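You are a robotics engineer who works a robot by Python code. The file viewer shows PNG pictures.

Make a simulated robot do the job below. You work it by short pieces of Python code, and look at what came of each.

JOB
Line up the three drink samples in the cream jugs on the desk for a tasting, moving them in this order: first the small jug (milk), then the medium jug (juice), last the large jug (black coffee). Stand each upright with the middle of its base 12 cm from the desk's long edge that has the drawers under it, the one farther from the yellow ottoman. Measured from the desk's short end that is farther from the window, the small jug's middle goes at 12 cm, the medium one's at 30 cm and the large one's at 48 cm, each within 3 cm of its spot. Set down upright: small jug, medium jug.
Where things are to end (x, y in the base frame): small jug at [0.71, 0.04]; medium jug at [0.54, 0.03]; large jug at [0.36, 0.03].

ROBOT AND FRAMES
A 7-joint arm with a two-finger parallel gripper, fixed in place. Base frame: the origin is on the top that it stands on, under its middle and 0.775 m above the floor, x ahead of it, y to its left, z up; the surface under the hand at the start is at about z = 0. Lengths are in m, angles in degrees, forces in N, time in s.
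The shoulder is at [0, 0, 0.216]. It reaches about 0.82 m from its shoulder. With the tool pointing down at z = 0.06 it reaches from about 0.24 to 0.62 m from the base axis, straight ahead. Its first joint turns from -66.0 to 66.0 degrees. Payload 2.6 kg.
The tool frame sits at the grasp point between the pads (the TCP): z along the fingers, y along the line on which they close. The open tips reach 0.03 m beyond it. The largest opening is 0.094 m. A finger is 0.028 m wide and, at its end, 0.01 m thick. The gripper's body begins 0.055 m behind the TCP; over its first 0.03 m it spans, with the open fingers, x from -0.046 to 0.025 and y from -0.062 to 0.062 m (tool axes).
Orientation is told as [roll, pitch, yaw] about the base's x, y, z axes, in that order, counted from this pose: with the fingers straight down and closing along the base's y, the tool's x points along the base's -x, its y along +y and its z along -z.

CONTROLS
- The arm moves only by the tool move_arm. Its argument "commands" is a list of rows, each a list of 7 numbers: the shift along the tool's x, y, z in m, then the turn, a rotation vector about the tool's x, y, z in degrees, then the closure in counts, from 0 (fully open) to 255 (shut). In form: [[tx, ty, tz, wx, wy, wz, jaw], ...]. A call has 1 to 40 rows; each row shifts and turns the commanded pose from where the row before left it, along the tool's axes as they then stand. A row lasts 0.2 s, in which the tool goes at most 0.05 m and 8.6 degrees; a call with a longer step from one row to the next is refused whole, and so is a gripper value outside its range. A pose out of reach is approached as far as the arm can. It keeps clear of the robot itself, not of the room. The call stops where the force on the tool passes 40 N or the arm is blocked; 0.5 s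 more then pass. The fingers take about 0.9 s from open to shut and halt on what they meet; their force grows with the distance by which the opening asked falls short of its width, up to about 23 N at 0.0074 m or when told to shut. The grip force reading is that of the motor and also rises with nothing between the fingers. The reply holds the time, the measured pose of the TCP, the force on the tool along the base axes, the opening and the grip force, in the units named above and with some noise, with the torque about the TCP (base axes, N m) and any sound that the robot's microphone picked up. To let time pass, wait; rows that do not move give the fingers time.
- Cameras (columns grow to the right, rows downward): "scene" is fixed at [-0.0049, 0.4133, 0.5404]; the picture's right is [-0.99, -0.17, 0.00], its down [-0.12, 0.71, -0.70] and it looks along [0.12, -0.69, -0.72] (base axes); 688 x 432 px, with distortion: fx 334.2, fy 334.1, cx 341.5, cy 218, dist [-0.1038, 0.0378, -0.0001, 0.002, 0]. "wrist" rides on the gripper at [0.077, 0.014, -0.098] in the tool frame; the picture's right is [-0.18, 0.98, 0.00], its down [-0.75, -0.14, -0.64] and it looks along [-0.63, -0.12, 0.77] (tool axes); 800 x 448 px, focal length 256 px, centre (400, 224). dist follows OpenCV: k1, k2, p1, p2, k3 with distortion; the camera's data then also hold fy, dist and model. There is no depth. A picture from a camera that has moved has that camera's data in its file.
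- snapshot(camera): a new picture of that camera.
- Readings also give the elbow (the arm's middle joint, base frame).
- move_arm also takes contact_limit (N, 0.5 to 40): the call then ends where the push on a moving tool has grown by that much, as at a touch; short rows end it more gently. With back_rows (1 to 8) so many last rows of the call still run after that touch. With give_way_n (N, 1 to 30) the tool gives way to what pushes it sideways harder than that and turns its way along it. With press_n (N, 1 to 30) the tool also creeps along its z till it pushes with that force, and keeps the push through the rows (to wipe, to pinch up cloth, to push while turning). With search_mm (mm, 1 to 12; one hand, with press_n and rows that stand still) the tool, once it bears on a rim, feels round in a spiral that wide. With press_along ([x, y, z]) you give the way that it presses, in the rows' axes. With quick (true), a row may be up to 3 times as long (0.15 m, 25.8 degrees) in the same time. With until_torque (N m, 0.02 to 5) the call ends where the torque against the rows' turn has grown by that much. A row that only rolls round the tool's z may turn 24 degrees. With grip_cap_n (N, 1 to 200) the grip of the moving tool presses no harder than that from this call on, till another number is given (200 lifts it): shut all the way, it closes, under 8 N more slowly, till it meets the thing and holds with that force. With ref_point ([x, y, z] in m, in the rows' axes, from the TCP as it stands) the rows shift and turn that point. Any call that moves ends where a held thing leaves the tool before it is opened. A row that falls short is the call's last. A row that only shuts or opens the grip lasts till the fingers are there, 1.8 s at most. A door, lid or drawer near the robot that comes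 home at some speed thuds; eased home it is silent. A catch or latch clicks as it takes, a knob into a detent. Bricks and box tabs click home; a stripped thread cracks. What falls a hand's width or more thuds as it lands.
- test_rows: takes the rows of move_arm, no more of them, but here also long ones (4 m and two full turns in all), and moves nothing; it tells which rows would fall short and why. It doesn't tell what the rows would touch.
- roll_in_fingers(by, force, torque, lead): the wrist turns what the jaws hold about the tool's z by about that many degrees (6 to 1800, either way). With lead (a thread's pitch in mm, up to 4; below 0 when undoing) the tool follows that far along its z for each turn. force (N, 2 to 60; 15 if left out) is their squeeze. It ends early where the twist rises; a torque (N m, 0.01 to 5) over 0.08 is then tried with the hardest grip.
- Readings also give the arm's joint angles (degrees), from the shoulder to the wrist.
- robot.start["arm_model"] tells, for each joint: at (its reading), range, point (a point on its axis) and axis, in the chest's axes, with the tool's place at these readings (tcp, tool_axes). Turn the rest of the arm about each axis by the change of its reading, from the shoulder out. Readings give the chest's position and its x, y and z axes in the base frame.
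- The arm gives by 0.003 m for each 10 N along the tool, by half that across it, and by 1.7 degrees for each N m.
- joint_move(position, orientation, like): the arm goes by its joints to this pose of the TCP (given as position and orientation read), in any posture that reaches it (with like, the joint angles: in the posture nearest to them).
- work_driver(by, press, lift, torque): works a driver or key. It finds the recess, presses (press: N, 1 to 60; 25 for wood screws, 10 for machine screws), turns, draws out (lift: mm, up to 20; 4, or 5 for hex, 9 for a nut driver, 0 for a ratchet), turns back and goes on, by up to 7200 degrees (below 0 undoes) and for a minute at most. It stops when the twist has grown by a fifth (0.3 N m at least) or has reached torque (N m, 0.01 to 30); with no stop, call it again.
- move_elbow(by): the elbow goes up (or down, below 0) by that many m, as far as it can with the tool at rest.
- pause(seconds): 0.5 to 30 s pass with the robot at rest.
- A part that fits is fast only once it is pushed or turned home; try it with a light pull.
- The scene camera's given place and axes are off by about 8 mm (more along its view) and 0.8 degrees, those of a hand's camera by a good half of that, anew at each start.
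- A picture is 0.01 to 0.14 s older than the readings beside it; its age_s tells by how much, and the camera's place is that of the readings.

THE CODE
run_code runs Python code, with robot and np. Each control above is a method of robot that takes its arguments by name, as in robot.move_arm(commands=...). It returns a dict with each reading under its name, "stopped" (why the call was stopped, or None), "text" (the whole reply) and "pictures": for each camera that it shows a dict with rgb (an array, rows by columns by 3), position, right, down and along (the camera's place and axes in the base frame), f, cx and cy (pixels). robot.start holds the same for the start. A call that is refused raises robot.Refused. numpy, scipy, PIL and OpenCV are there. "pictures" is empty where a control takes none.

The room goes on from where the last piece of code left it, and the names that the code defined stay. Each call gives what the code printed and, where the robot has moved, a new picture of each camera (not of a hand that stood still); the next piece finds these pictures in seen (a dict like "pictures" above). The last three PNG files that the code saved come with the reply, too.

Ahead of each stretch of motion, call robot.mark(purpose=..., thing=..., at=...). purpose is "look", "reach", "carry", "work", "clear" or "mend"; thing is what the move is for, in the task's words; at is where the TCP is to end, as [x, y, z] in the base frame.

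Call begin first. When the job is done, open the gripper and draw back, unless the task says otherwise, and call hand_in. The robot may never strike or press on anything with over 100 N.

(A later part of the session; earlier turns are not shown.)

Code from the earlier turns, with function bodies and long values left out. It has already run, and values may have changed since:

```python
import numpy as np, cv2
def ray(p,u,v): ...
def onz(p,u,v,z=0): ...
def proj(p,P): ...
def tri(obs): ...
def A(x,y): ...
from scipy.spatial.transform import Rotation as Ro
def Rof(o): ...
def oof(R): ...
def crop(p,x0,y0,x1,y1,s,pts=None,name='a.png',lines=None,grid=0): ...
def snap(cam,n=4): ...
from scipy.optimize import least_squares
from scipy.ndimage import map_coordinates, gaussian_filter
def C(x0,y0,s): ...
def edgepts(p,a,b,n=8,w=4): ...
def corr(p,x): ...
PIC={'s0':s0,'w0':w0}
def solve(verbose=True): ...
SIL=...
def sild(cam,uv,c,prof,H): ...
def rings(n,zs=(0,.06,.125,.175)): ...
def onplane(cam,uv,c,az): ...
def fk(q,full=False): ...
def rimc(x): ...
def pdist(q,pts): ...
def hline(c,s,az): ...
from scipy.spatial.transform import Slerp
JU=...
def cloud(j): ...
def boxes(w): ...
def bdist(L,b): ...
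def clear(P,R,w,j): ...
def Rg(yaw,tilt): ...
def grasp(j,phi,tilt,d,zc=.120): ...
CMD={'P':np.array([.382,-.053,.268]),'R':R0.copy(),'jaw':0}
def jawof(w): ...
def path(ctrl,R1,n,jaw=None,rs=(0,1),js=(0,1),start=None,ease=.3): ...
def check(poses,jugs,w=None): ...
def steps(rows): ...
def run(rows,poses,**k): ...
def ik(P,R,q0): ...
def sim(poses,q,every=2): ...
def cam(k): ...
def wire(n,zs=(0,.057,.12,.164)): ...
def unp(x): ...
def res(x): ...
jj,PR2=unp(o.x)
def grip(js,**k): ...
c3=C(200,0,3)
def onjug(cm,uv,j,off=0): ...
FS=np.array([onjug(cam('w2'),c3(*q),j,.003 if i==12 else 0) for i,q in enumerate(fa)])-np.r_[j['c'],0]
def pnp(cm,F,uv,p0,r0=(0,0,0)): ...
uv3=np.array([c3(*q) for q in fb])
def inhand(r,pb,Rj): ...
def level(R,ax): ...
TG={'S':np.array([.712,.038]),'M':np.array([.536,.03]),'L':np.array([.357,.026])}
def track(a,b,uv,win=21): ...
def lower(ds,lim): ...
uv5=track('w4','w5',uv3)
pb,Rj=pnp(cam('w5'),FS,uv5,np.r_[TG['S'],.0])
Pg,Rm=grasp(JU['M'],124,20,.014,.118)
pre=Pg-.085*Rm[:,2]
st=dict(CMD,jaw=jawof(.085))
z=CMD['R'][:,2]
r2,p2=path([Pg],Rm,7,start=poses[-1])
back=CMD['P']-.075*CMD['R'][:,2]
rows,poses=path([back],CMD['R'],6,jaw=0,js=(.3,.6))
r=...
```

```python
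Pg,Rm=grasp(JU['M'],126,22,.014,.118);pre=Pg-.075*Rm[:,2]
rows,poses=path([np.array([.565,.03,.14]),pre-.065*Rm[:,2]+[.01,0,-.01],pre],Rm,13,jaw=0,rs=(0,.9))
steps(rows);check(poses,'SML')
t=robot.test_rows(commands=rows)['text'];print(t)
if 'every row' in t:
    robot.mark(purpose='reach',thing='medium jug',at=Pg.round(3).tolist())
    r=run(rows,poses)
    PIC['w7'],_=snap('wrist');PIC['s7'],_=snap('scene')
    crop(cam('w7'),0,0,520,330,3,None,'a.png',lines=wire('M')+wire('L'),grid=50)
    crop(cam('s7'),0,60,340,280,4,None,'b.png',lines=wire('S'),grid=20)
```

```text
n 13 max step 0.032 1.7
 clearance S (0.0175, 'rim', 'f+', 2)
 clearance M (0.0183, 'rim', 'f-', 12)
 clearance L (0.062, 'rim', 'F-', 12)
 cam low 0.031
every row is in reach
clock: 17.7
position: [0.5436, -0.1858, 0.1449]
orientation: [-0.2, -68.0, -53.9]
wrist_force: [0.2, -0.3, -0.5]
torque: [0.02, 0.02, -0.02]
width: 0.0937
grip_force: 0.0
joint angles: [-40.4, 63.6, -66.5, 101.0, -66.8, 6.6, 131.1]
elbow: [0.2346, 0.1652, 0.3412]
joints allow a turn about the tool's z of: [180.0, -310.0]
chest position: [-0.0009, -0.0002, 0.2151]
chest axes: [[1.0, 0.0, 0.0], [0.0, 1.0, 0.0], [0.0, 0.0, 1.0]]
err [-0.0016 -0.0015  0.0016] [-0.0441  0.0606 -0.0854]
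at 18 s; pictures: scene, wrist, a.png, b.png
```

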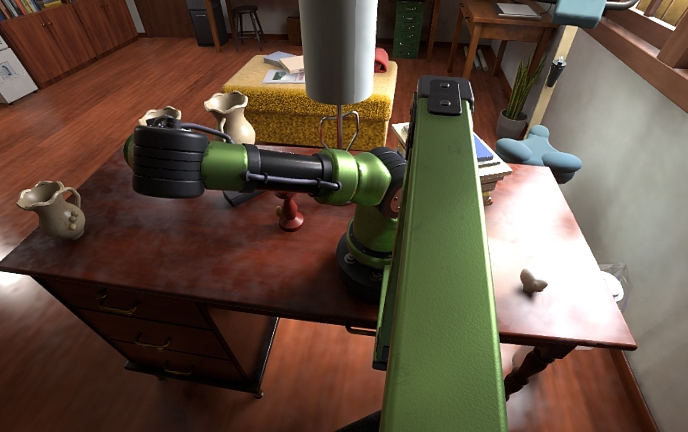

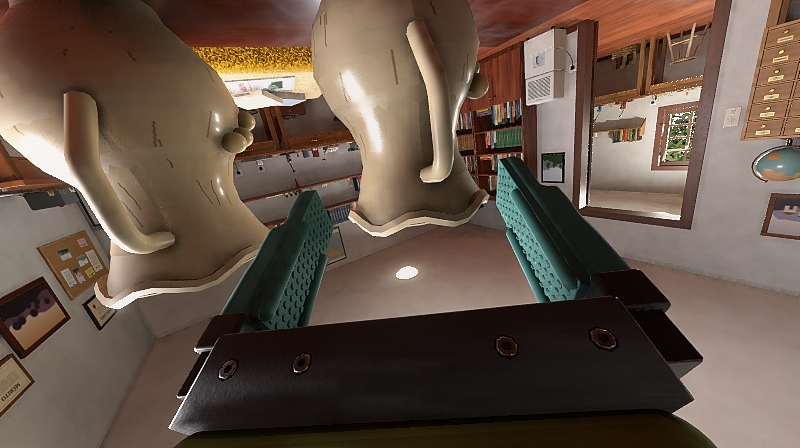

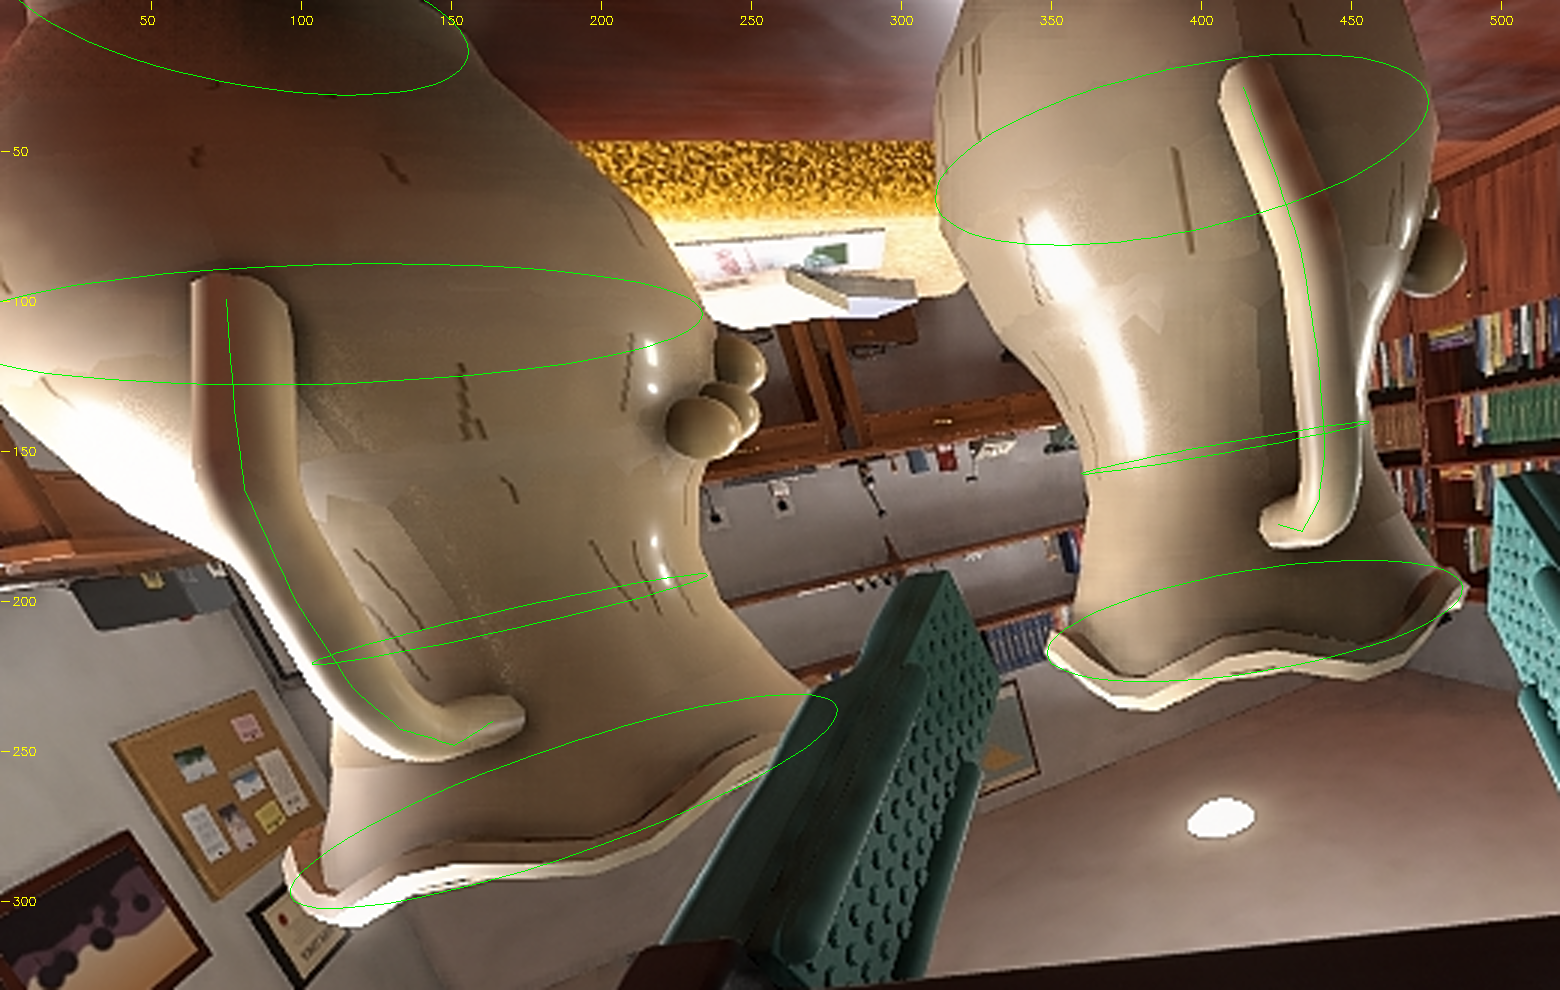

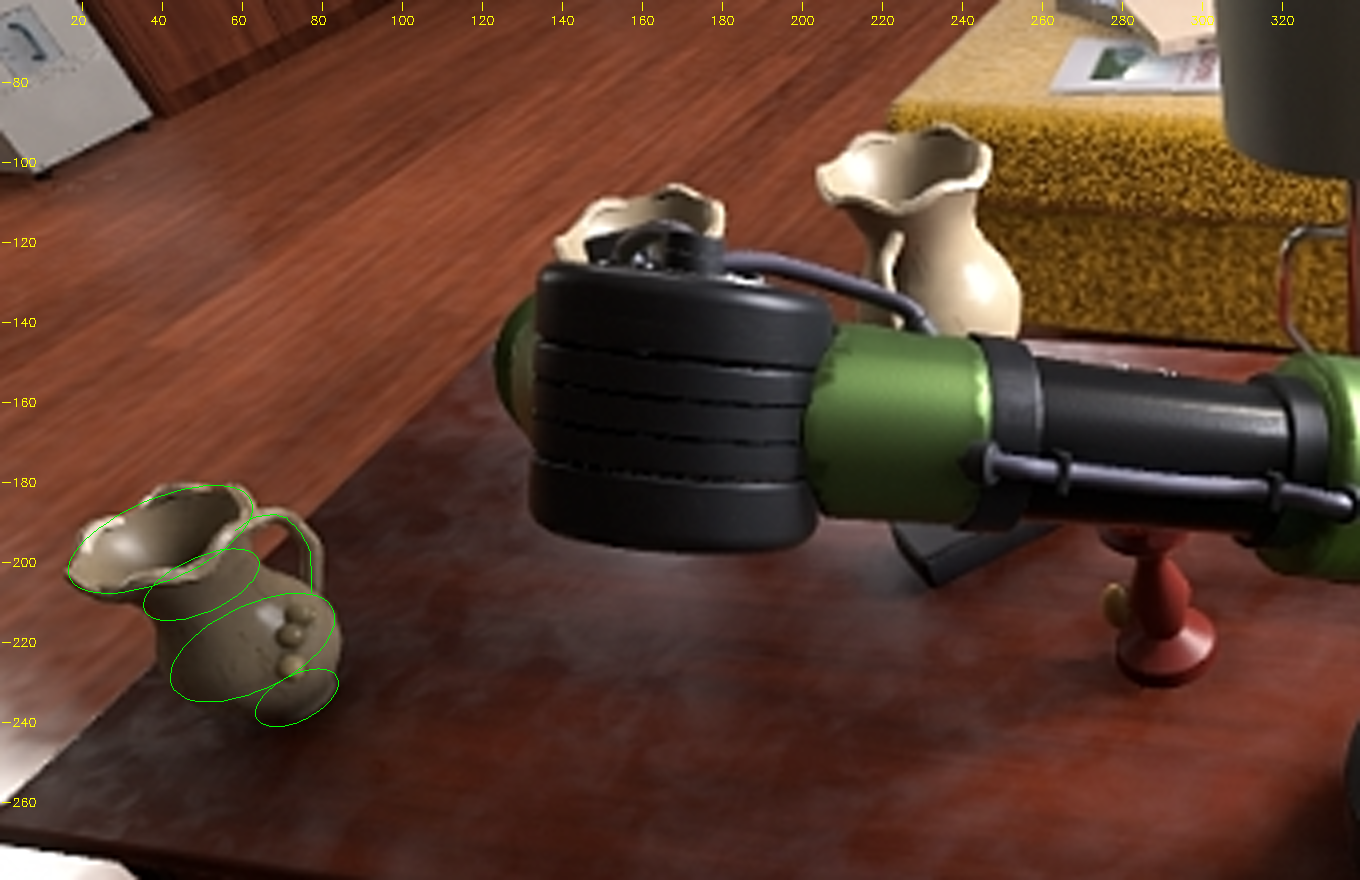

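```python
c0=C(0,0,3)
SIL['M'].append(('w7',[c0(*q) for q in [(958,10),(937,70),(933,140),(941,230),(968,290),(1003,342),(1045,385),(1072,435),(1087,510),(1080,590),(1400,10),(1427,65),(1438,130),(1398,295),(1375,350),(1370,410),(1388,480),(1425,540)]]))
SIL['L'].append(('w7',[c0(*q) for q in [(495,78),(560,132),(640,205),(678,250),(712,320),(700,500),(704,560),(728,610),(790,675),(10,415),(100,497),(210,560),(332,750),(327,810)]]))
SIL['L'].append(('w6',[c0(*q) for q in [(30,402),(100,435),(165,470),(205,510),(228,625),(245,662),(300,700)]]))
def fitc(n,keys):
    f=lambda x:np.array([sild(cam(k),uv,x[:2],lambda z:x[2]*PR2(z/x[2]),.16*x[2])/.001 for k,L in SIL[n] if k in keys for uv in L])
    o=least_squares(f,np.r_[JU[n]['c'],JU[n]['s']],x_scale=.01,loss='soft_l1');print(n,o.x,np.std(o.fun).round(2));return o.x
for n in 'ML':
    x=fitc(n,('w0','w1','w6','w7'));JU[n].update(c=x[:2],s=x[2])
JU['L']['az']=98
CMD['P']=np.array(r['position'])
Pg,Rm=grasp(JU['M'],126,22,.014,.118);Pg=Pg+.0007*Rm[:,1]
rows,poses=path([Pg],Rm,7);steps(rows);check(poses,'ML');print(clear(Pg,Rm,.076,JU['M']))
t=robot.test_rows(commands=rows)['text'];print(t)
if 'every row' in t:
    r=run(rows,poses)
    PIC['w8'],_=snap('wrist')
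    crop(cam('w8'),200,0,620,340,3,None,'a.png',lines=wire('M'),grid=50)
```

```text
M [ 0.5952 -0.2524  0.931 ] 1.63
L [ 0.4433 -0.3344  1.006 ] 0.9
 n 7 max step 0.014 0.0
 clearance M (0.0045, 'handle', 'palm', 6)
 clearance L (0.0455, 'beads', 'F-', 5)
 cam low 0.046
{'body': ('F-', -0.0006), 'rim': ('F-', 0.0038), 'handle': ('palm', 0.0045), 'beads': ('f+', 0.006)}
every row is in reach
clock: 19.5
position: [0.5883, -0.2391, 0.1155]
orientation: [-0.2, -68.0, -53.9]
wrist_force: [1.2, 0.1, 0.4]
torque: [-0.01, 0.03, 0.0]
width: 0.0937
grip_force: 0.0
joint angles: [-26.6, 69.3, -61.2, 87.0, -65.0, 6.5, 128.9]
elbow: [0.2755, 0.1087, 0.3138]
joints allow a turn about the tool's z of: [170.0, -310.0]
chest position: [-0.0009, -0.0002, 0.2151]
chest axes: [[1.0, 0.0, 0.0], [0.0, 1.0, 0.0], [0.0, 0.0, 1.0]]
err [ 0.0012  0.0008 -0.0003] [-0.0441  0.0606 -0.0854]
at 20 s; pictures: scene, wrist, a.png
```

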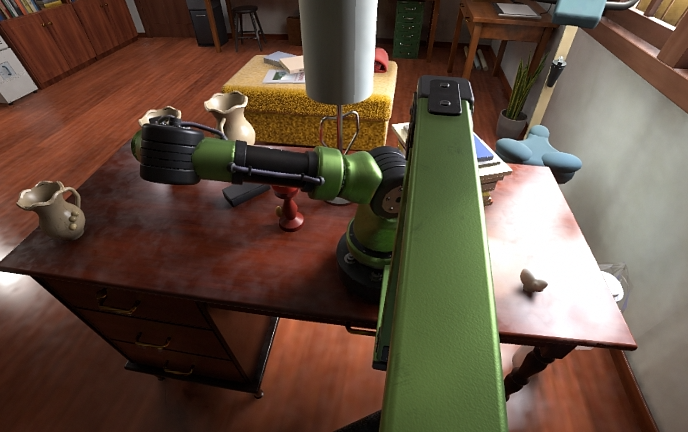

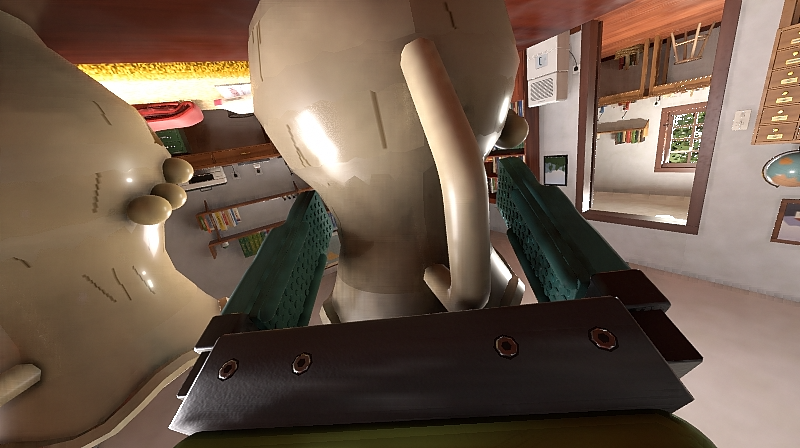

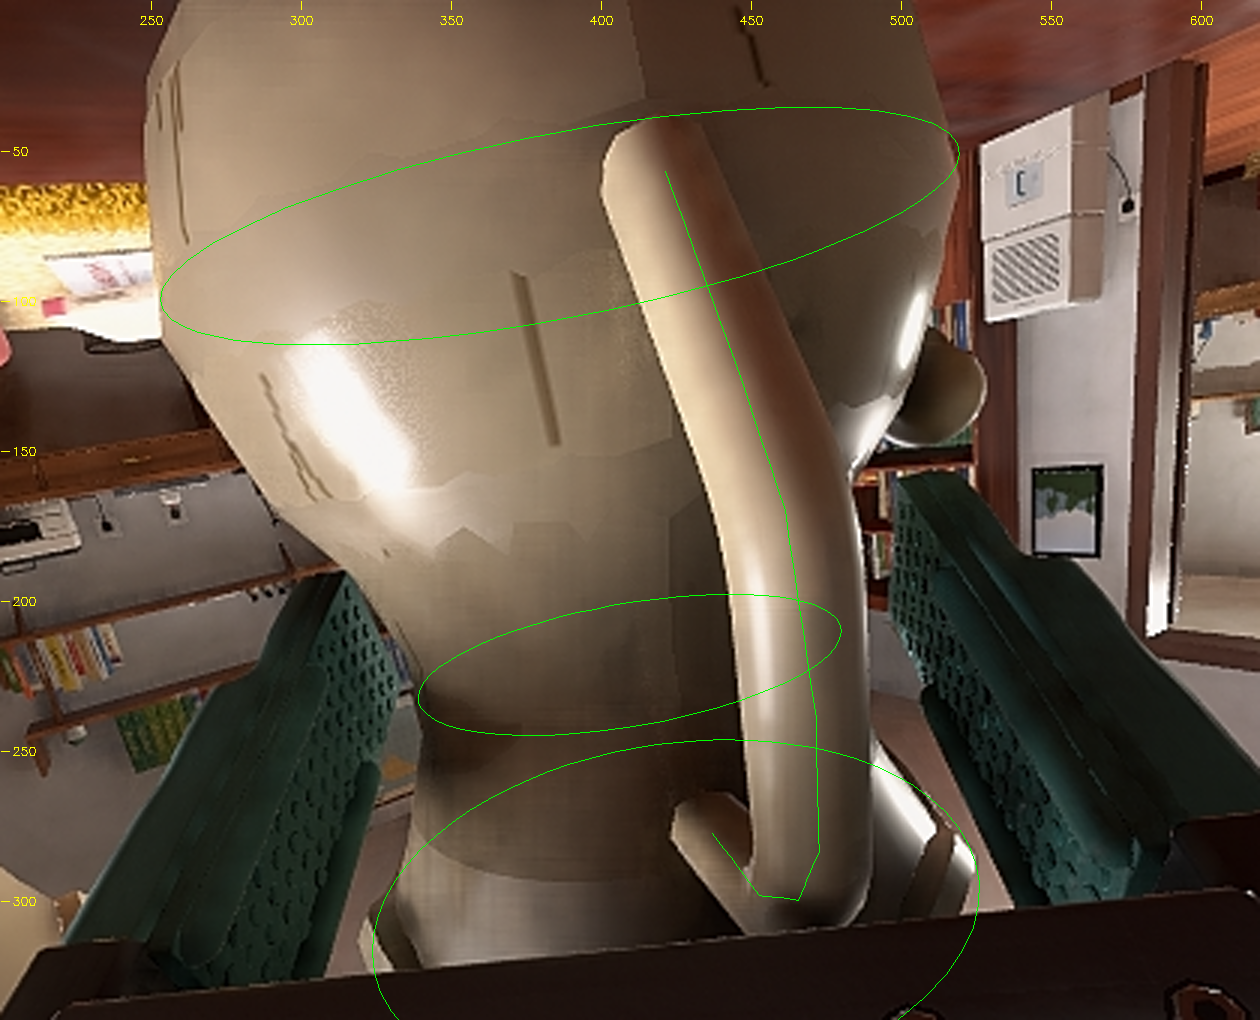

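```python
r=grip([255])
PIC['w9'],_=snap('wrist')
crop(cam('w9'),200,0,620,340,3,None,'a.png',lines=wire('M'),grid=50)
fa=[(518,273),(554,443),(766,84),(738,10),(264,375),(318,500),(177,66),(187,242),(386,551),(160,128),(675,830)]
j=JU['M'];uv8=np.array([c3(*q) for q in fa]);FM=np.array([onjug(cam('w8'),q,j) for q in uv8])-np.r_[j['c'],0]
uv9=track('w8','w9',uv8);print((uv9-uv8).round(1).T)
pb,Rj=pnp(cam('w9'),FM,uv9,np.r_[j['c'],0])
```

```text
clock: 21.2
position: [0.5872, -0.2409, 0.1148]
orientation: [-0.5, -67.8, -53.8]
wrist_force: [0.0, -0.2, -0.1]
mean force: [-1.01, -0.44, 0.13]
torque: [0.02, -0.02, -0.04]
width: 0.0774
grip_force: 22.1
joint angles: [-26.3, 68.9, -60.5, 86.8, -65.1, 7.2, 128.2]
elbow: [0.273, 0.1093, 0.3148]
joints allow a turn about the tool's z of: [170.0, -310.0]
chest position: [-0.0009, -0.0002, 0.2151]
chest axes: [[1.0, 0.0, -0.0001], [0.0, 1.0, 0.0], [0.0001, 0.0, 1.0]]
[[ 2.5  2.6  1.   0.9  3.9  3.5  3.4  3.7 13.   3.4  3.4]
 [ 5.2  4.   4.8  5.2  5.3  3.6  6.5  6.1 13.7  5.9  1.3]]
base [ 0.5961 -0.2509  0.0001] rot [-0.2549  0.7479  0.1063] axis [0.013  0.0045 0.9999] lean 0.8 res 1.06
at 21 s; pictures: scene, wrist, a.png
```

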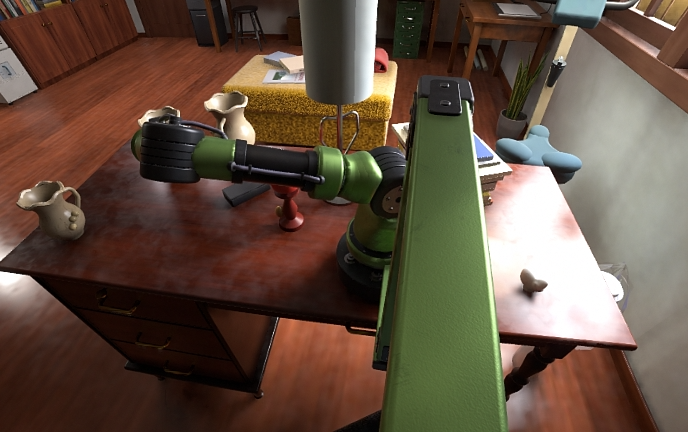

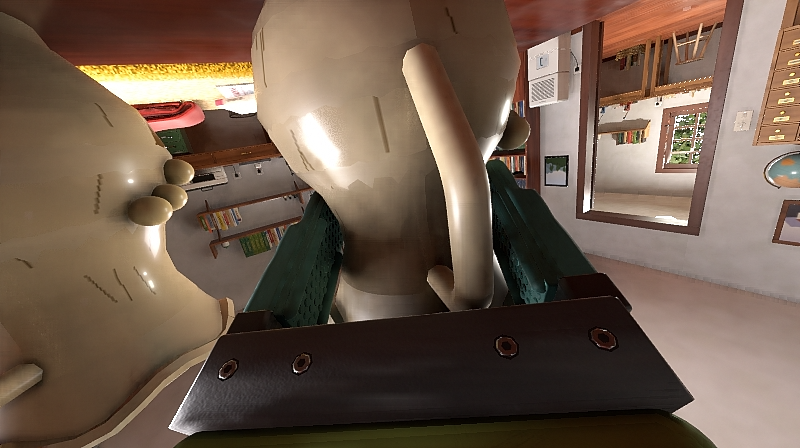

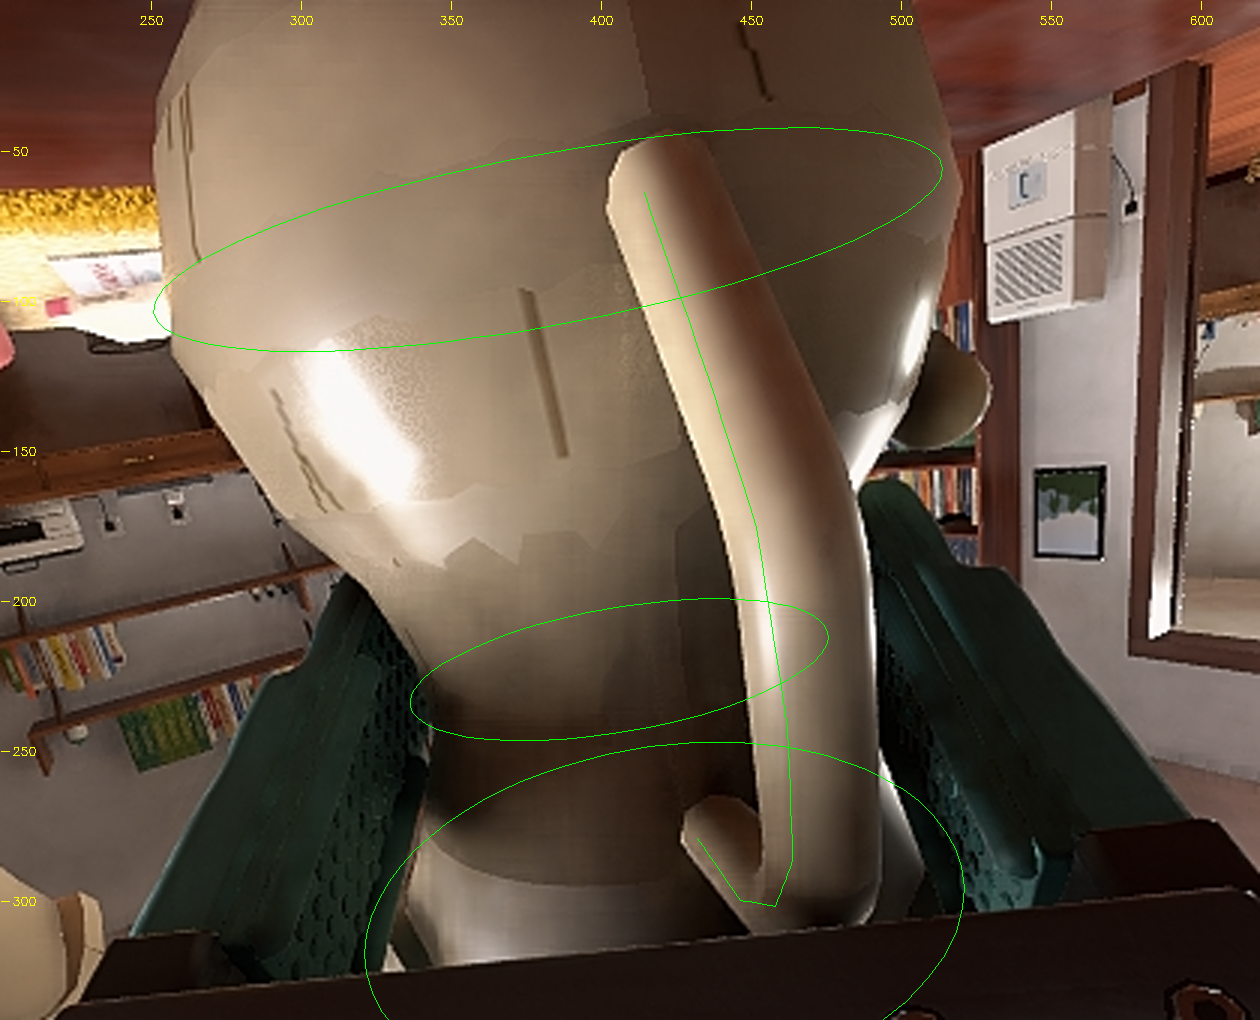

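```python
keep=[0,1,2,3,4,5,6,7,9,10];FM=FM[keep];uv9=uv9[keep]
bt,ax=inhand(r,pb,Rj)
Rp=level(CMD['R'],ax)
Pp=np.r_[TG['M'],0]-Rp@bt
CMD['P']=np.array(r['position'])
rows,poses=path([CMD['P']+[0,0,.05],Pp+[0,0,.055],Pp+[0,0,.01]],Rp,19,rs=(0.03,.8));steps(rows);check(poses,'SL',.077)
print(Pp,oof(Rp));t=robot.test_rows(commands=rows)['text'];print(t)
if 'every row' in t:
    robot.mark(purpose='carry',thing='medium jug',at=Pp.round(3).tolist())
    r=run(rows,poses)
    PIC['w10'],_=snap('wrist')
    uv=track('w9','w10',uv9);print((uv-uv9).round(1).T)
    pb,Rj=pnp(cam('w10'),FM,uv,np.r_[TG['M'],.01])
```

```text
n 19 max step 0.022 0.1
 clearance S (0.0867, 'rim', 'f+', 18)
 clearance L (0.0541, 'beads', 'F-', 0)
 cam low 0.048
[0.5255 0.0394 0.1146] [  1.5159 -68.023  -55.4056]
every row is in reach
clock: 25.3
position: [0.5255, 0.0423, 0.1237]
orientation: [1.7, -68.0, -55.9]
wrist_force: [0.3, -0.5, -8.0]
torque: [0.07, 0.03, -0.02]
width: 0.0773
grip_force: 21.7
joint angles: [-54.3, 53.1, -41.9, 95.3, -68.9, 51.1, 113.3]
elbow: [0.1683, 0.2003, 0.3856]
joints allow a turn about the tool's z of: [70.0, -280.0]
chest position: [-0.0009, -0.0002, 0.2151]
chest axes: [[1.0, 0.0, -0.0001], [0.0, 1.0, 0.0], [0.0001, 0.0, 1.0]]
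err [-0.      0.0029 -0.0009] [ 0.0579 -0.0439 -0.3236]
[[ -1.1  -0.3 -17.3   2.7  -5.5  -7.2 -11.5 -16.4 -24.1   0.4]
 [ 11.3  10.6 -18.9   2.8   5.3   0.3  -3.6 -12.2  -8.1   4.8]]
base [0.5278 0.0373 0.0089] rot [ 3.6907  2.0784 -2.3281] axis [ 0.0349 -0.0651  0.9973] lean 4.2 res 5.09
at 25 s; pictures: scene, wrist
```

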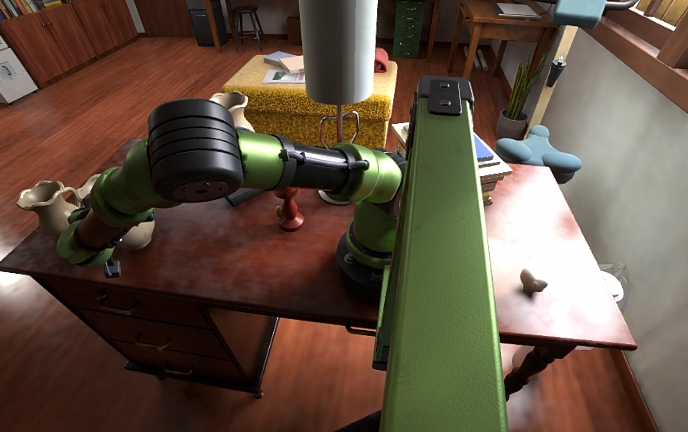

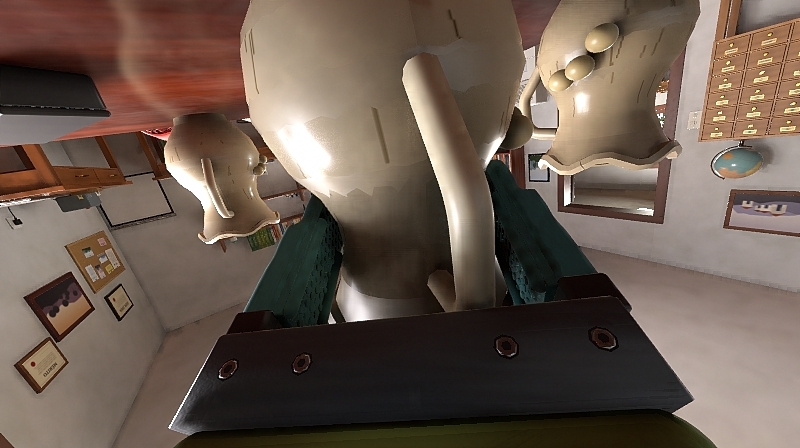

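```python
crop(cam('w10'),200,0,620,340,3,None,'a.png',grid=50)
def track2(a,b,uv,rad=22,h=12):
    g=lambda p:(lambda x:(gaussian_filter(x,.7)-gaussian_filter(x,2.5)).clip(-.08,.05).astype(np.float32))(np.log(p['rgb'].astype(float).mean(2)+10))
    m=50;Ia,Ib=[np.pad(g(PIC[k]),m) for k in(a,b)];out=[];sc=[]
    for q in uv:
        u,v=np.round(q).astype(int)+m
        c=cv2.matchTemplate(Ib[v-h-rad:v+h+rad+1,u-h-rad:u+h+rad+1],Ia[v-h:v+h+1,u-h:u+h+1],cv2.TM_CCOEFF_NORMED)
        i=np.unravel_index(c.argmax(),c.shape);out.append(q+[i[1]-rad,i[0]-rad]);sc.append(c.max())
    return np.array(out),np.array(sc)
uv,scv=track2('w9','w10',uv9);print((uv-uv9).T,scv)
pb,Rj=pnp(cam('w10'),FM,uv,np.r_[TG['M'],.01])
print('neck in tool',CMD['R'].T@(pb+Rj.apply([0,0,.118*j['s']])-np.array(r['position'])))
```

```text
[[ -1.   0.   3.   3.  -4.   6. -11. -11. -11.   0.]
 [ 11.  11.   5.   3.  -2.  10.  -5.  18.   0.   5.]] [0.955  0.9427 0.8478 0.9171 0.2334 0.5221 0.7763 0.3636 0.8015 0.8127]
base [0.5293 0.0379 0.0096] rot [3.4715 2.2474 0.0121] axis [ 0.0392 -0.0605  0.9974] lean 4.1 res 2.63
neck in tool [-0.0009  0.      0.0144]
at 25 s; pictures: a.png
```

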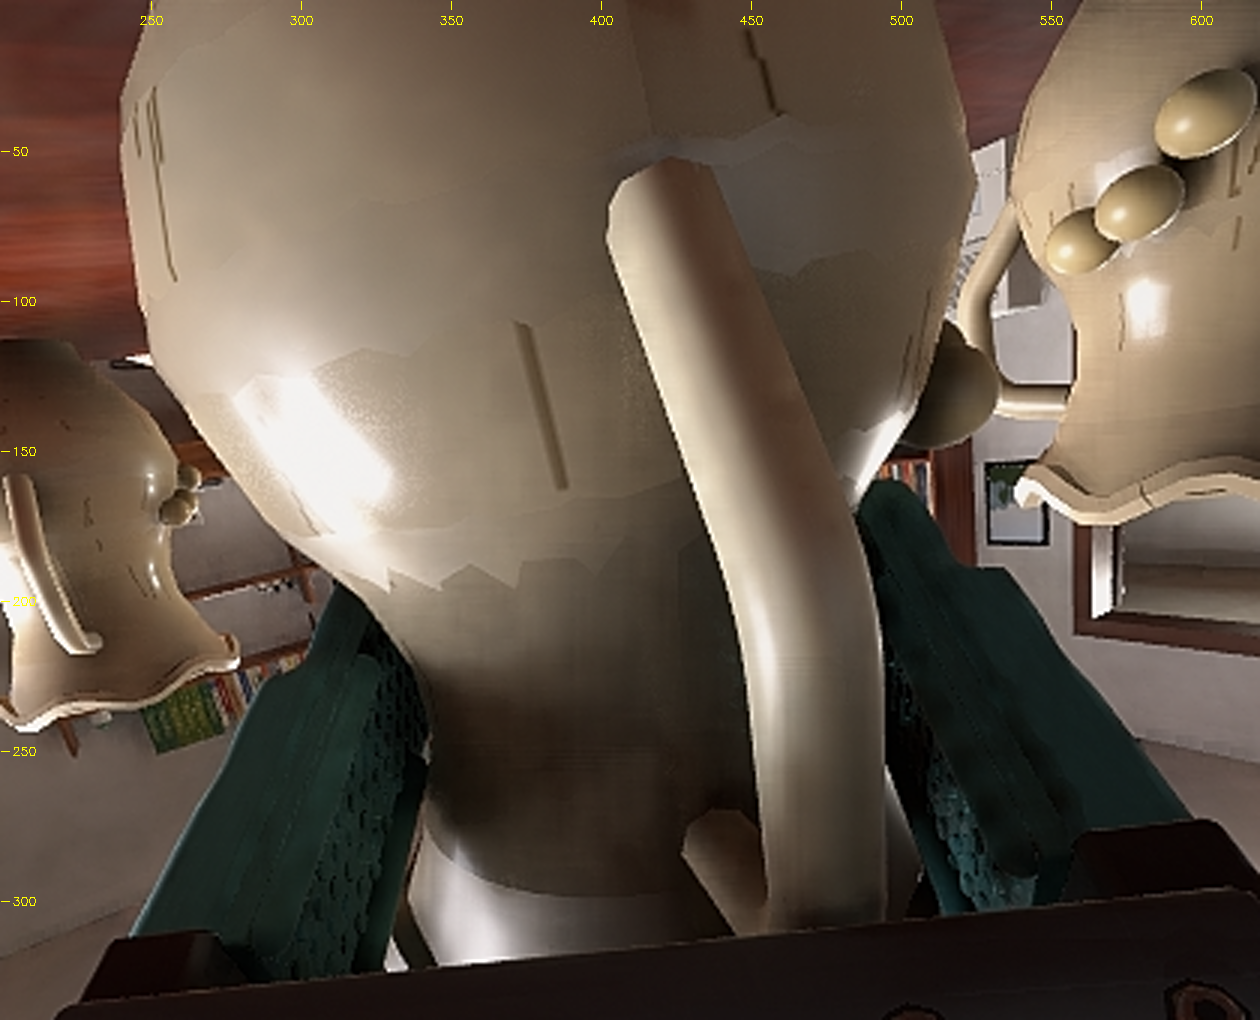

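```python
def setdown(R1,ds,fr,lim,dxy=(0,0)):
    sl=Slerp([0,1],Ro.from_matrix([CMD['R'],R1]));rows=[];R=CMD['R'];f0=0
    for i,d in enumerate(ds):
        f=fr[i] if i<len(fr) else 1;Rn=sl(f).as_matrix()
        rows.append([*map(float,R.T@np.r_[np.array(dxy)*(f-f0),-d]),*map(float,Ro.from_matrix(R.T@Rn).as_rotvec(degrees=True)),255]);R=Rn;f0=f
    r=robot.move_arm(commands=rows,contact_limit=lim);print(r['text']);CMD['P']=np.array(r['position']);CMD['R']=R1
    print('rot err',Ro.from_matrix(Rof(r['orientation'])@R1.T).as_rotvec(degrees=True));return r
uv10=np.array([c3(*q) for q in [(522,322),(561,487),(778,113),(748,35),(275,405),(315,530),(154,90),(174,279),(139,153),(685,849)]])
kp=[0,1,2,3,5,6,7,8,9];FM=FM[kp];uv10=uv10[kp]
pb,Rj=pnp(cam('w10'),FM,uv10,np.r_[TG['M'],.01])
bt,ax=inhand(r,pb,Rj)
r=setdown(level(CMD['R'],ax),[.0015,.002,.002,.002,.0015,.0015,.001,.001,.001,.001,.001,.001],[.25,.6,.88,1],7)
PIC['w11'],_=snap('wrist')
uv,scv=track2('w10','w11',uv10);print((uv-uv10).T,scv)
pb,Rj=pnp(cam('w11'),FM[scv>.6],uv[scv>.6],np.r_[TG['M'],0])
```

```text
base [0.5295 0.0373 0.0098] rot [ 3.1558  2.1136 -0.0026] axis [ 0.0369 -0.055   0.9978] lean 3.8 res 0.38
clock: 28.0
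position: [0.5259, 0.041, 0.1127]
orientation: [2.0, -71.9, -55.8]
wrist_force: [-0.2, -0.1, -4.4]
torque: [0.04, 0.03, 0.01]
width: 0.0773
grip_force: 22.0
joint angles: [-53.8, 55.8, -40.3, 95.1, -74.9, 53.8, 118.9]
elbow: [0.1748, 0.205, 0.374]
joints allow a turn about the tool's z of: [60.0, -290.0]
chest position: [-0.0009, -0.0002, 0.2151]
chest axes: [[1.0, 0.0, -0.0001], [0.0, 1.0, 0.0], [0.0001, 0.0, 1.0]]
stopped in row 11: the force on the tool changed by as much as was asked; the commanded pose now lies on the row's line, as far along as the tool got
rot err [-0.0206 -0.1504  0.0644]
[[0. 0. 0. 0. 0. 0. 0. 0. 0.]
 [0. 0. 0. 0. 0. 0. 0. 0. 0.]] [0.9916 0.9894 0.9835 0.981  0.8813 0.9604 0.9954 0.971  0.9488]
base [ 0.5355  0.0308 -0.    ] rot [-0.0154 -0.1756  0.1943] axis [-0.0031  0.0003  1.    ] lean 0.2 res 0.38
at 28 s; pictures: scene, wrist
```

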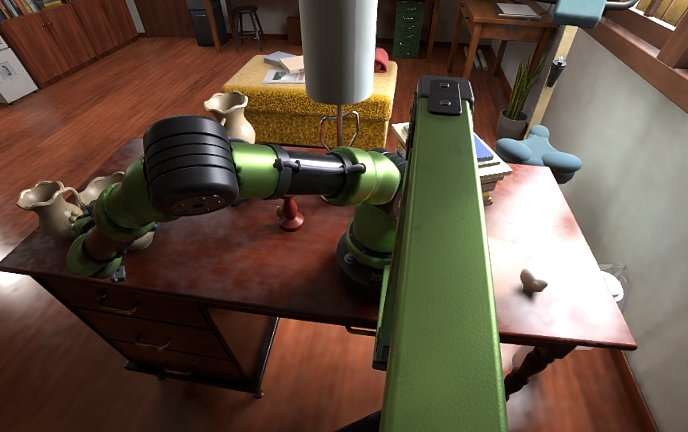

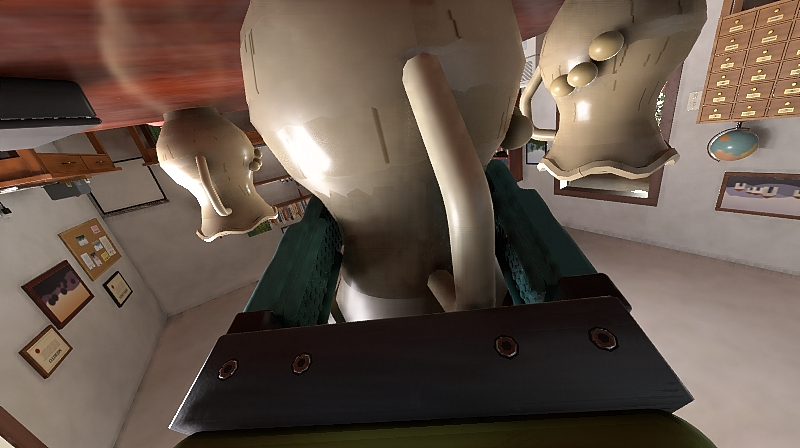

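```python
JU['M'].update(c=pb[:2].copy(),az=110)
P=np.array(r['position']);R=Rof(r['orientation'])
print(proj(cam('w11'),np.array([[.025,y,-.055] for y in(-.04,0,.04)])@R.T+P))
for tilt in(21,24,27):
  for phi in(112,116,120):
    P,R=grasp(JU['L'],phi,tilt,.012,.119);print(tilt,phi,clear(P,R,.083,JU['L']))
Pg,Rl=grasp(JU['L'],118,24,.012,.119);pre=Pg-.075*Rl[:,2]
z=CMD['R'][:,2];back=CMD['P']-.10*z+[-.006,0,.008]
rows,poses=path([CMD['P']-.07*z,back],CMD['R'],8,start=dict(CMD,jaw=0));steps(rows);check(poses,'SM')
r2,p2=path([np.array([.37,.095,.165]),pre-.12*Rl[:,2]+[0,0,-.02],pre],Rl,17,start=poses[-1]);steps(r2);check(p2,'ML')
print([ (i,min(v[1] for v in clear(p['P'],p['R'],.094,JU['M']).values())) for i,p in enumerate(poses+p2)])
r3,p3=path([Pg],Rl,7,start=p2[-1]);check(p3,'L');print(back,pre,Pg)
print(robot.test_rows(commands=rows+r2+r3)['text'])
```

```text
[[235.0514 326.3824]
 [392.0193 309.9123]
 [576.6382 290.541 ]]
21 112 {'body': ('F-', 0.0002), 'rim': ('palm', 0.0029), 'handle': ('palm', 0.0007), 'beads': ('f+', 0.0093)}
21 116 {'body': ('F+', 0.0002), 'rim': ('palm', 0.0029), 'handle': ('palm', 0.002), 'beads': ('f+', 0.008)}
21 120 {'body': ('F+', 0.0002), 'rim': ('palm', 0.0029), 'handle': ('palm', 0.0036), 'beads': ('f+', 0.0067)}
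24 112 {'body': ('F+', -0.0), 'rim': ('palm', 0.0016), 'handle': ('palm', 0.0023), 'beads': ('f+', 0.0091)}
24 116 {'body': ('F-', -0.0), 'rim': ('palm', 0.0016), 'handle': ('palm', 0.0034), 'beads': ('f+', 0.0076)}
24 120 {'body': ('F+', -0.0), 'rim': ('palm', 0.0016), 'handle': ('palm', 0.0048), 'beads': ('f+', 0.0061)}
27 112 {'body': ('F+', -0.0002), 'rim': ('palm', 0.0004), 'handle': ('palm', 0.004), 'beads': ('f+', 0.0088)}
27 116 {'body': ('F-', -0.0002), 'rim': ('palm', 0.0004), 'handle': ('palm', 0.0051), 'beads': ('f+', 0.0072)}
27 120 {'body': ('F+', -0.0002), 'rim': ('palm', 0.0004), 'handle': ('palm', 0.0065), 'beads': ('f+', 0.0055)}
 n 8 max step 0.017 0.0
 clearance S (0.0836, 'rim', 'f+', 0)
 clearance M (0.0044, 'beads', 'f+', 0)
 cam low 0.036
 n 17 max step 0.033 0.9
 clearance M (0.03, 'handle', 'f+', 0)
 clearance L (0.0143, 'rim', 'f-', 16)
 cam low 0.075
[(0, 0.0044), (1, 0.0046), (2, 0.0079), (3, 0.0113), (4, 0.0142), (5, 0.0214), (6, 0.0277), (7, 0.0311), (8, 0.03), (9, 0.0303), (10, 0.0357), (11, 0.0379), (12, 0.0411), (13, 0.048), (14, 0.0588), (15, 0.0724), (16, 0.086), (17, 0.103), (18, 0.1183), (19, 0.1243), (20, 0.1318), (21, 0.1368), (22, 0.1391), (23, 0.1398), (24, 0.1399)]
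 clearance L (0.0016, 'rim', 'palm', 6)
 cam low 0.061
[0.4638 0.1177 0.1519] [ 0.4034 -0.2593  0.1575] [ 0.4356 -0.3198  0.127 ]
every row is in reach
at 28 s; pictures: scene, wrist
```

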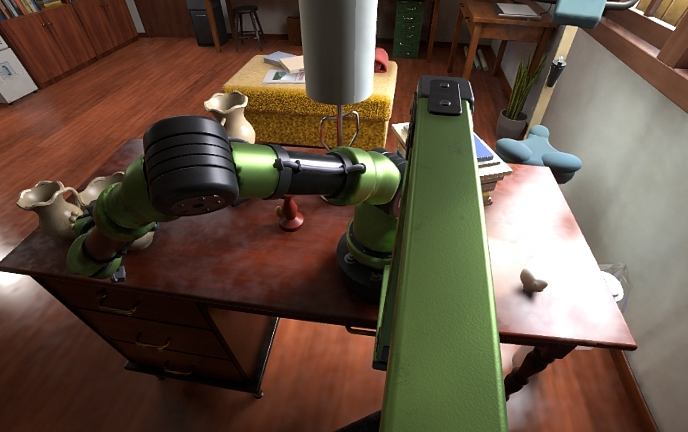

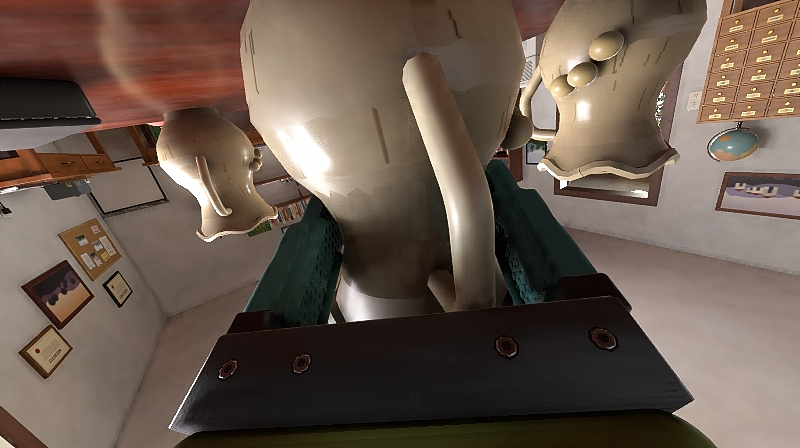

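```python
back=CMD['P']-.09*z+[-.005,0,.006]
robot.mark(purpose='clear',thing='medium jug',at=back.round(3).tolist())
r=grip([0])
rows,poses=path([CMD['P']-.065*z,back],CMD['R'],7)
if r['width']>.09: r=run(rows,poses)
PIC['w12'],_=snap('wrist')
crop(cam('w12'),120,0,640,330,3,None,'a.png',lines=wire('S')+wire('M')+wire('L'),grid=50)
```

```text
clock: 29.4
position: [0.5264, 0.0419, 0.114]
orientation: [2.4, -71.6, -56.1]
wrist_force: [-1.2, 2.5, 2.5]
mean force: [-0.39, 1.24, -0.34]
torque: [0.14, 0.03, 0.0]
width: 0.0939
grip_force: 0.0
joint angles: [-53.8, 55.8, -40.2, 95.2, -74.9, 53.6, 119.1]
elbow: [0.1748, 0.205, 0.374]
joints allow a turn about the tool's z of: [60.0, -290.0]
chest position: [-0.0009, -0.0002, 0.2151]
chest axes: [[1.0, 0.0, 0.0], [0.0, 1.0, 0.0], [0.0, 0.0, 1.0]]
clock: 31.0
position: [0.4721, 0.1095, 0.1485]
orientation: [2.1, -72.0, -55.8]
wrist_force: [0.9, -0.1, 0.4]
torque: [-0.01, 0.02, -0.02]
width: 0.0939
grip_force: 0.1
joint angles: [-53.4, 43.7, -22.9, 98.8, -88.3, 76.6, 114.0]
elbow: [0.1491, 0.1799, 0.4217]
joints allow a turn about the tool's z of: [60.0, -280.0]
chest position: [-0.0009, -0.0002, 0.2151]
chest axes: [[1.0, 0.0, 0.0], [0.0, 1.0, 0.0], [0.0, 0.0, 1.0]]
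err [ 0.0017 -0.0005  0.0017] [-0.0858 -0.2322  0.1595]
at 31 s; pictures: scene, wrist, a.png
```

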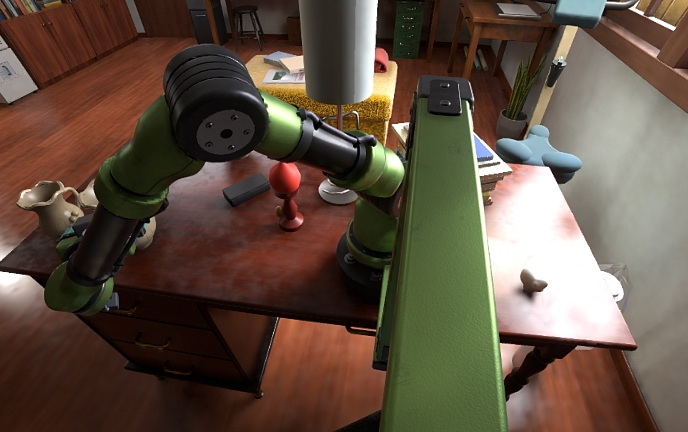

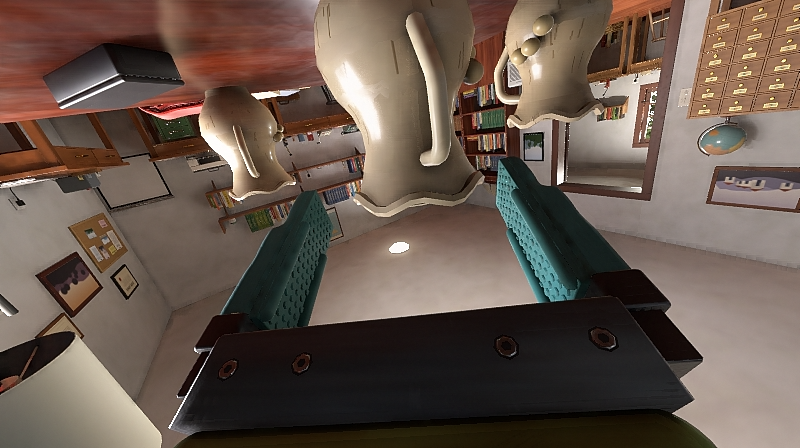

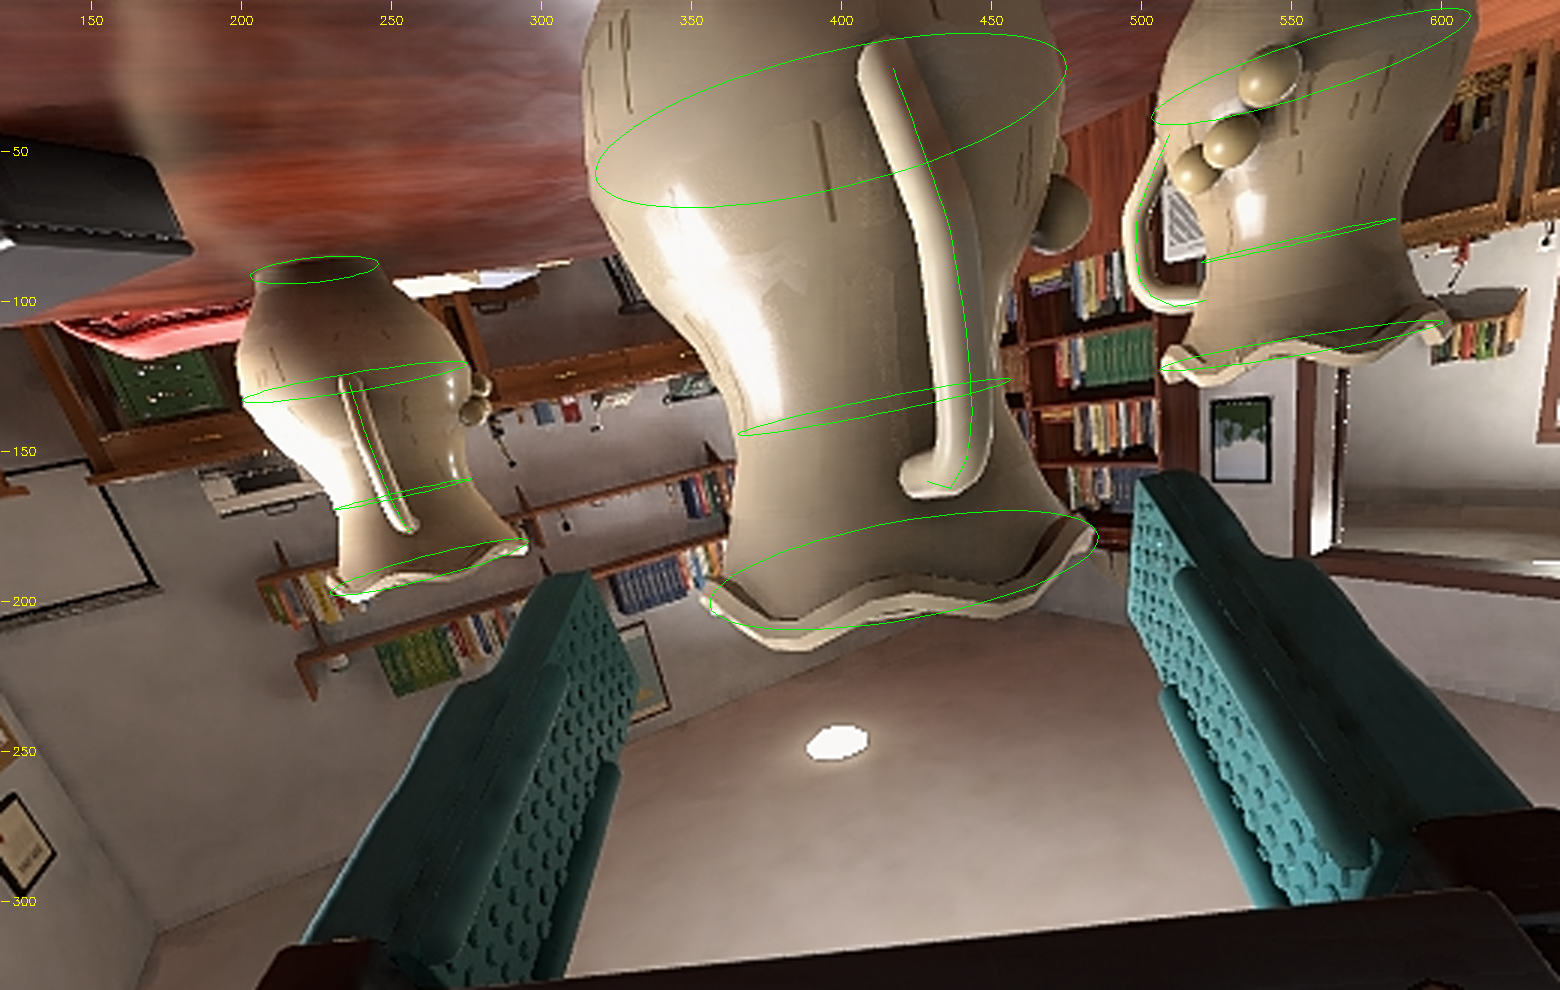

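```python
print([(z,proj(cam('s0'),[.211,-.0884,z])[0].round(0)) for z in(.12,.14,.16,.18)])
Pg,Rl=grasp(JU['L'],118,24,.0115,.1195);pre=Pg-.075*Rl[:,2]
rows,poses=path([np.array([.385,.075,.185]),pre-.075*Rl[:,2]+[.012,0,-.005],pre],Rl,16,rs=(0,.9));steps(rows);check(poses,'ML')
for i,p in enumerate(poses):
    W=p['P']-.2*p['R'][:,2]
    print(i,p['P'].round(3),min(v[1] for v in clear(p['P'],p['R'],.094,JU['M']).values()),min(v[1] for v in clear(p['P'],p['R'],.094,JU['L']).values()),W.round(2),np.linalg.norm(W-[.211,-.088,.14]).round(3))
print(robot.test_rows(commands=rows)['text'])
q=sim(poses+[dict(P=Pg,R=Rl)],r['joint angles'],4)
```

```text
[(0.12, array([284., 181.])), (0.14, array([283., 173.])), (0.16, array([282., 165.])), (0.18, array([280., 156.]))]
 n 16 max step 0.033 1.1
 clearance M (0.0196, 'handle', 'f+', 1)
 clearance L (0.0145, 'rim', 'f+', 15)
 cam low 0.071
0 [0.466 0.108 0.149] 0.0217 0.3053 [0.35 0.26 0.21] 0.384
1 [0.453 0.101 0.155] 0.0196 0.2996 [0.34 0.25 0.22] 0.375
2 [0.435 0.088 0.163] 0.0221 0.2887 [0.32 0.24 0.23] 0.36
3 [0.416 0.066 0.171] 0.0207 0.2718 [0.31 0.22 0.24] 0.338
4 [0.401 0.038 0.178] 0.0234 0.2499 [0.3  0.19 0.24] 0.312
5 [0.391 0.007 0.182] 0.0321 0.2254 [0.29 0.16 0.25] 0.286
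6 [ 0.386 -0.025  0.184] 0.0472 0.1996 [0.29 0.13 0.26] 0.26
7 [ 0.384 -0.058  0.184] 0.0612 0.1734 [0.29 0.1  0.26] 0.235
8 [ 0.384 -0.091  0.184] 0.0795 0.1476 [0.29 0.07 0.26] 0.212
9 [ 0.385 -0.124  0.183] 0.0966 0.1225 [0.29 0.04 0.26] 0.191
10 [ 0.386 -0.156  0.18 ] 0.1052 0.0947 [0.3  0.   0.26] 0.173
11 [ 0.389 -0.189  0.176] 0.1179 0.0673 [ 0.3  -0.03  0.26] 0.16
12 [ 0.393 -0.218  0.171] 0.1285 0.0436 [ 0.31 -0.06  0.25] 0.151
13 [ 0.398 -0.24   0.165] 0.1357 0.0261 [ 0.31 -0.08  0.25] 0.147
14 [ 0.402 -0.254  0.16 ] 0.1392 0.0169 [ 0.32 -0.09  0.24] 0.146
15 [ 0.403 -0.259  0.158] 0.1401 0.0145 [ 0.32 -0.1   0.24] 0.146
every row is in reach
0 [ -40.   41.   -5.  100. -101.   88.  114.] 0.0 [0.17 0.14 0.43] [0.35 0.26 0.21]
4 [ -33.   25.   -0.  121. -105.   87.  119.] 0.0 [0.13 0.09 0.49] [0.3  0.19 0.24]
8 [ -14.   15.   -1.  132. -113.   73.  125.] 0.0 [0.11 0.03 0.51] [0.29 0.07 0.26]
12 [  10.   19.   -0.  130. -126.   58.  132.] 0.0 [ 0.12 -0.02  0.5 ] [ 0.31 -0.06  0.25]
16 [  24.   34.   -0.  114. -139.   50.  139.] 0.0 [ 0.18 -0.08  0.46] [ 0.35 -0.16  0.21]
at 31 s; pictures: scene, wrist
```

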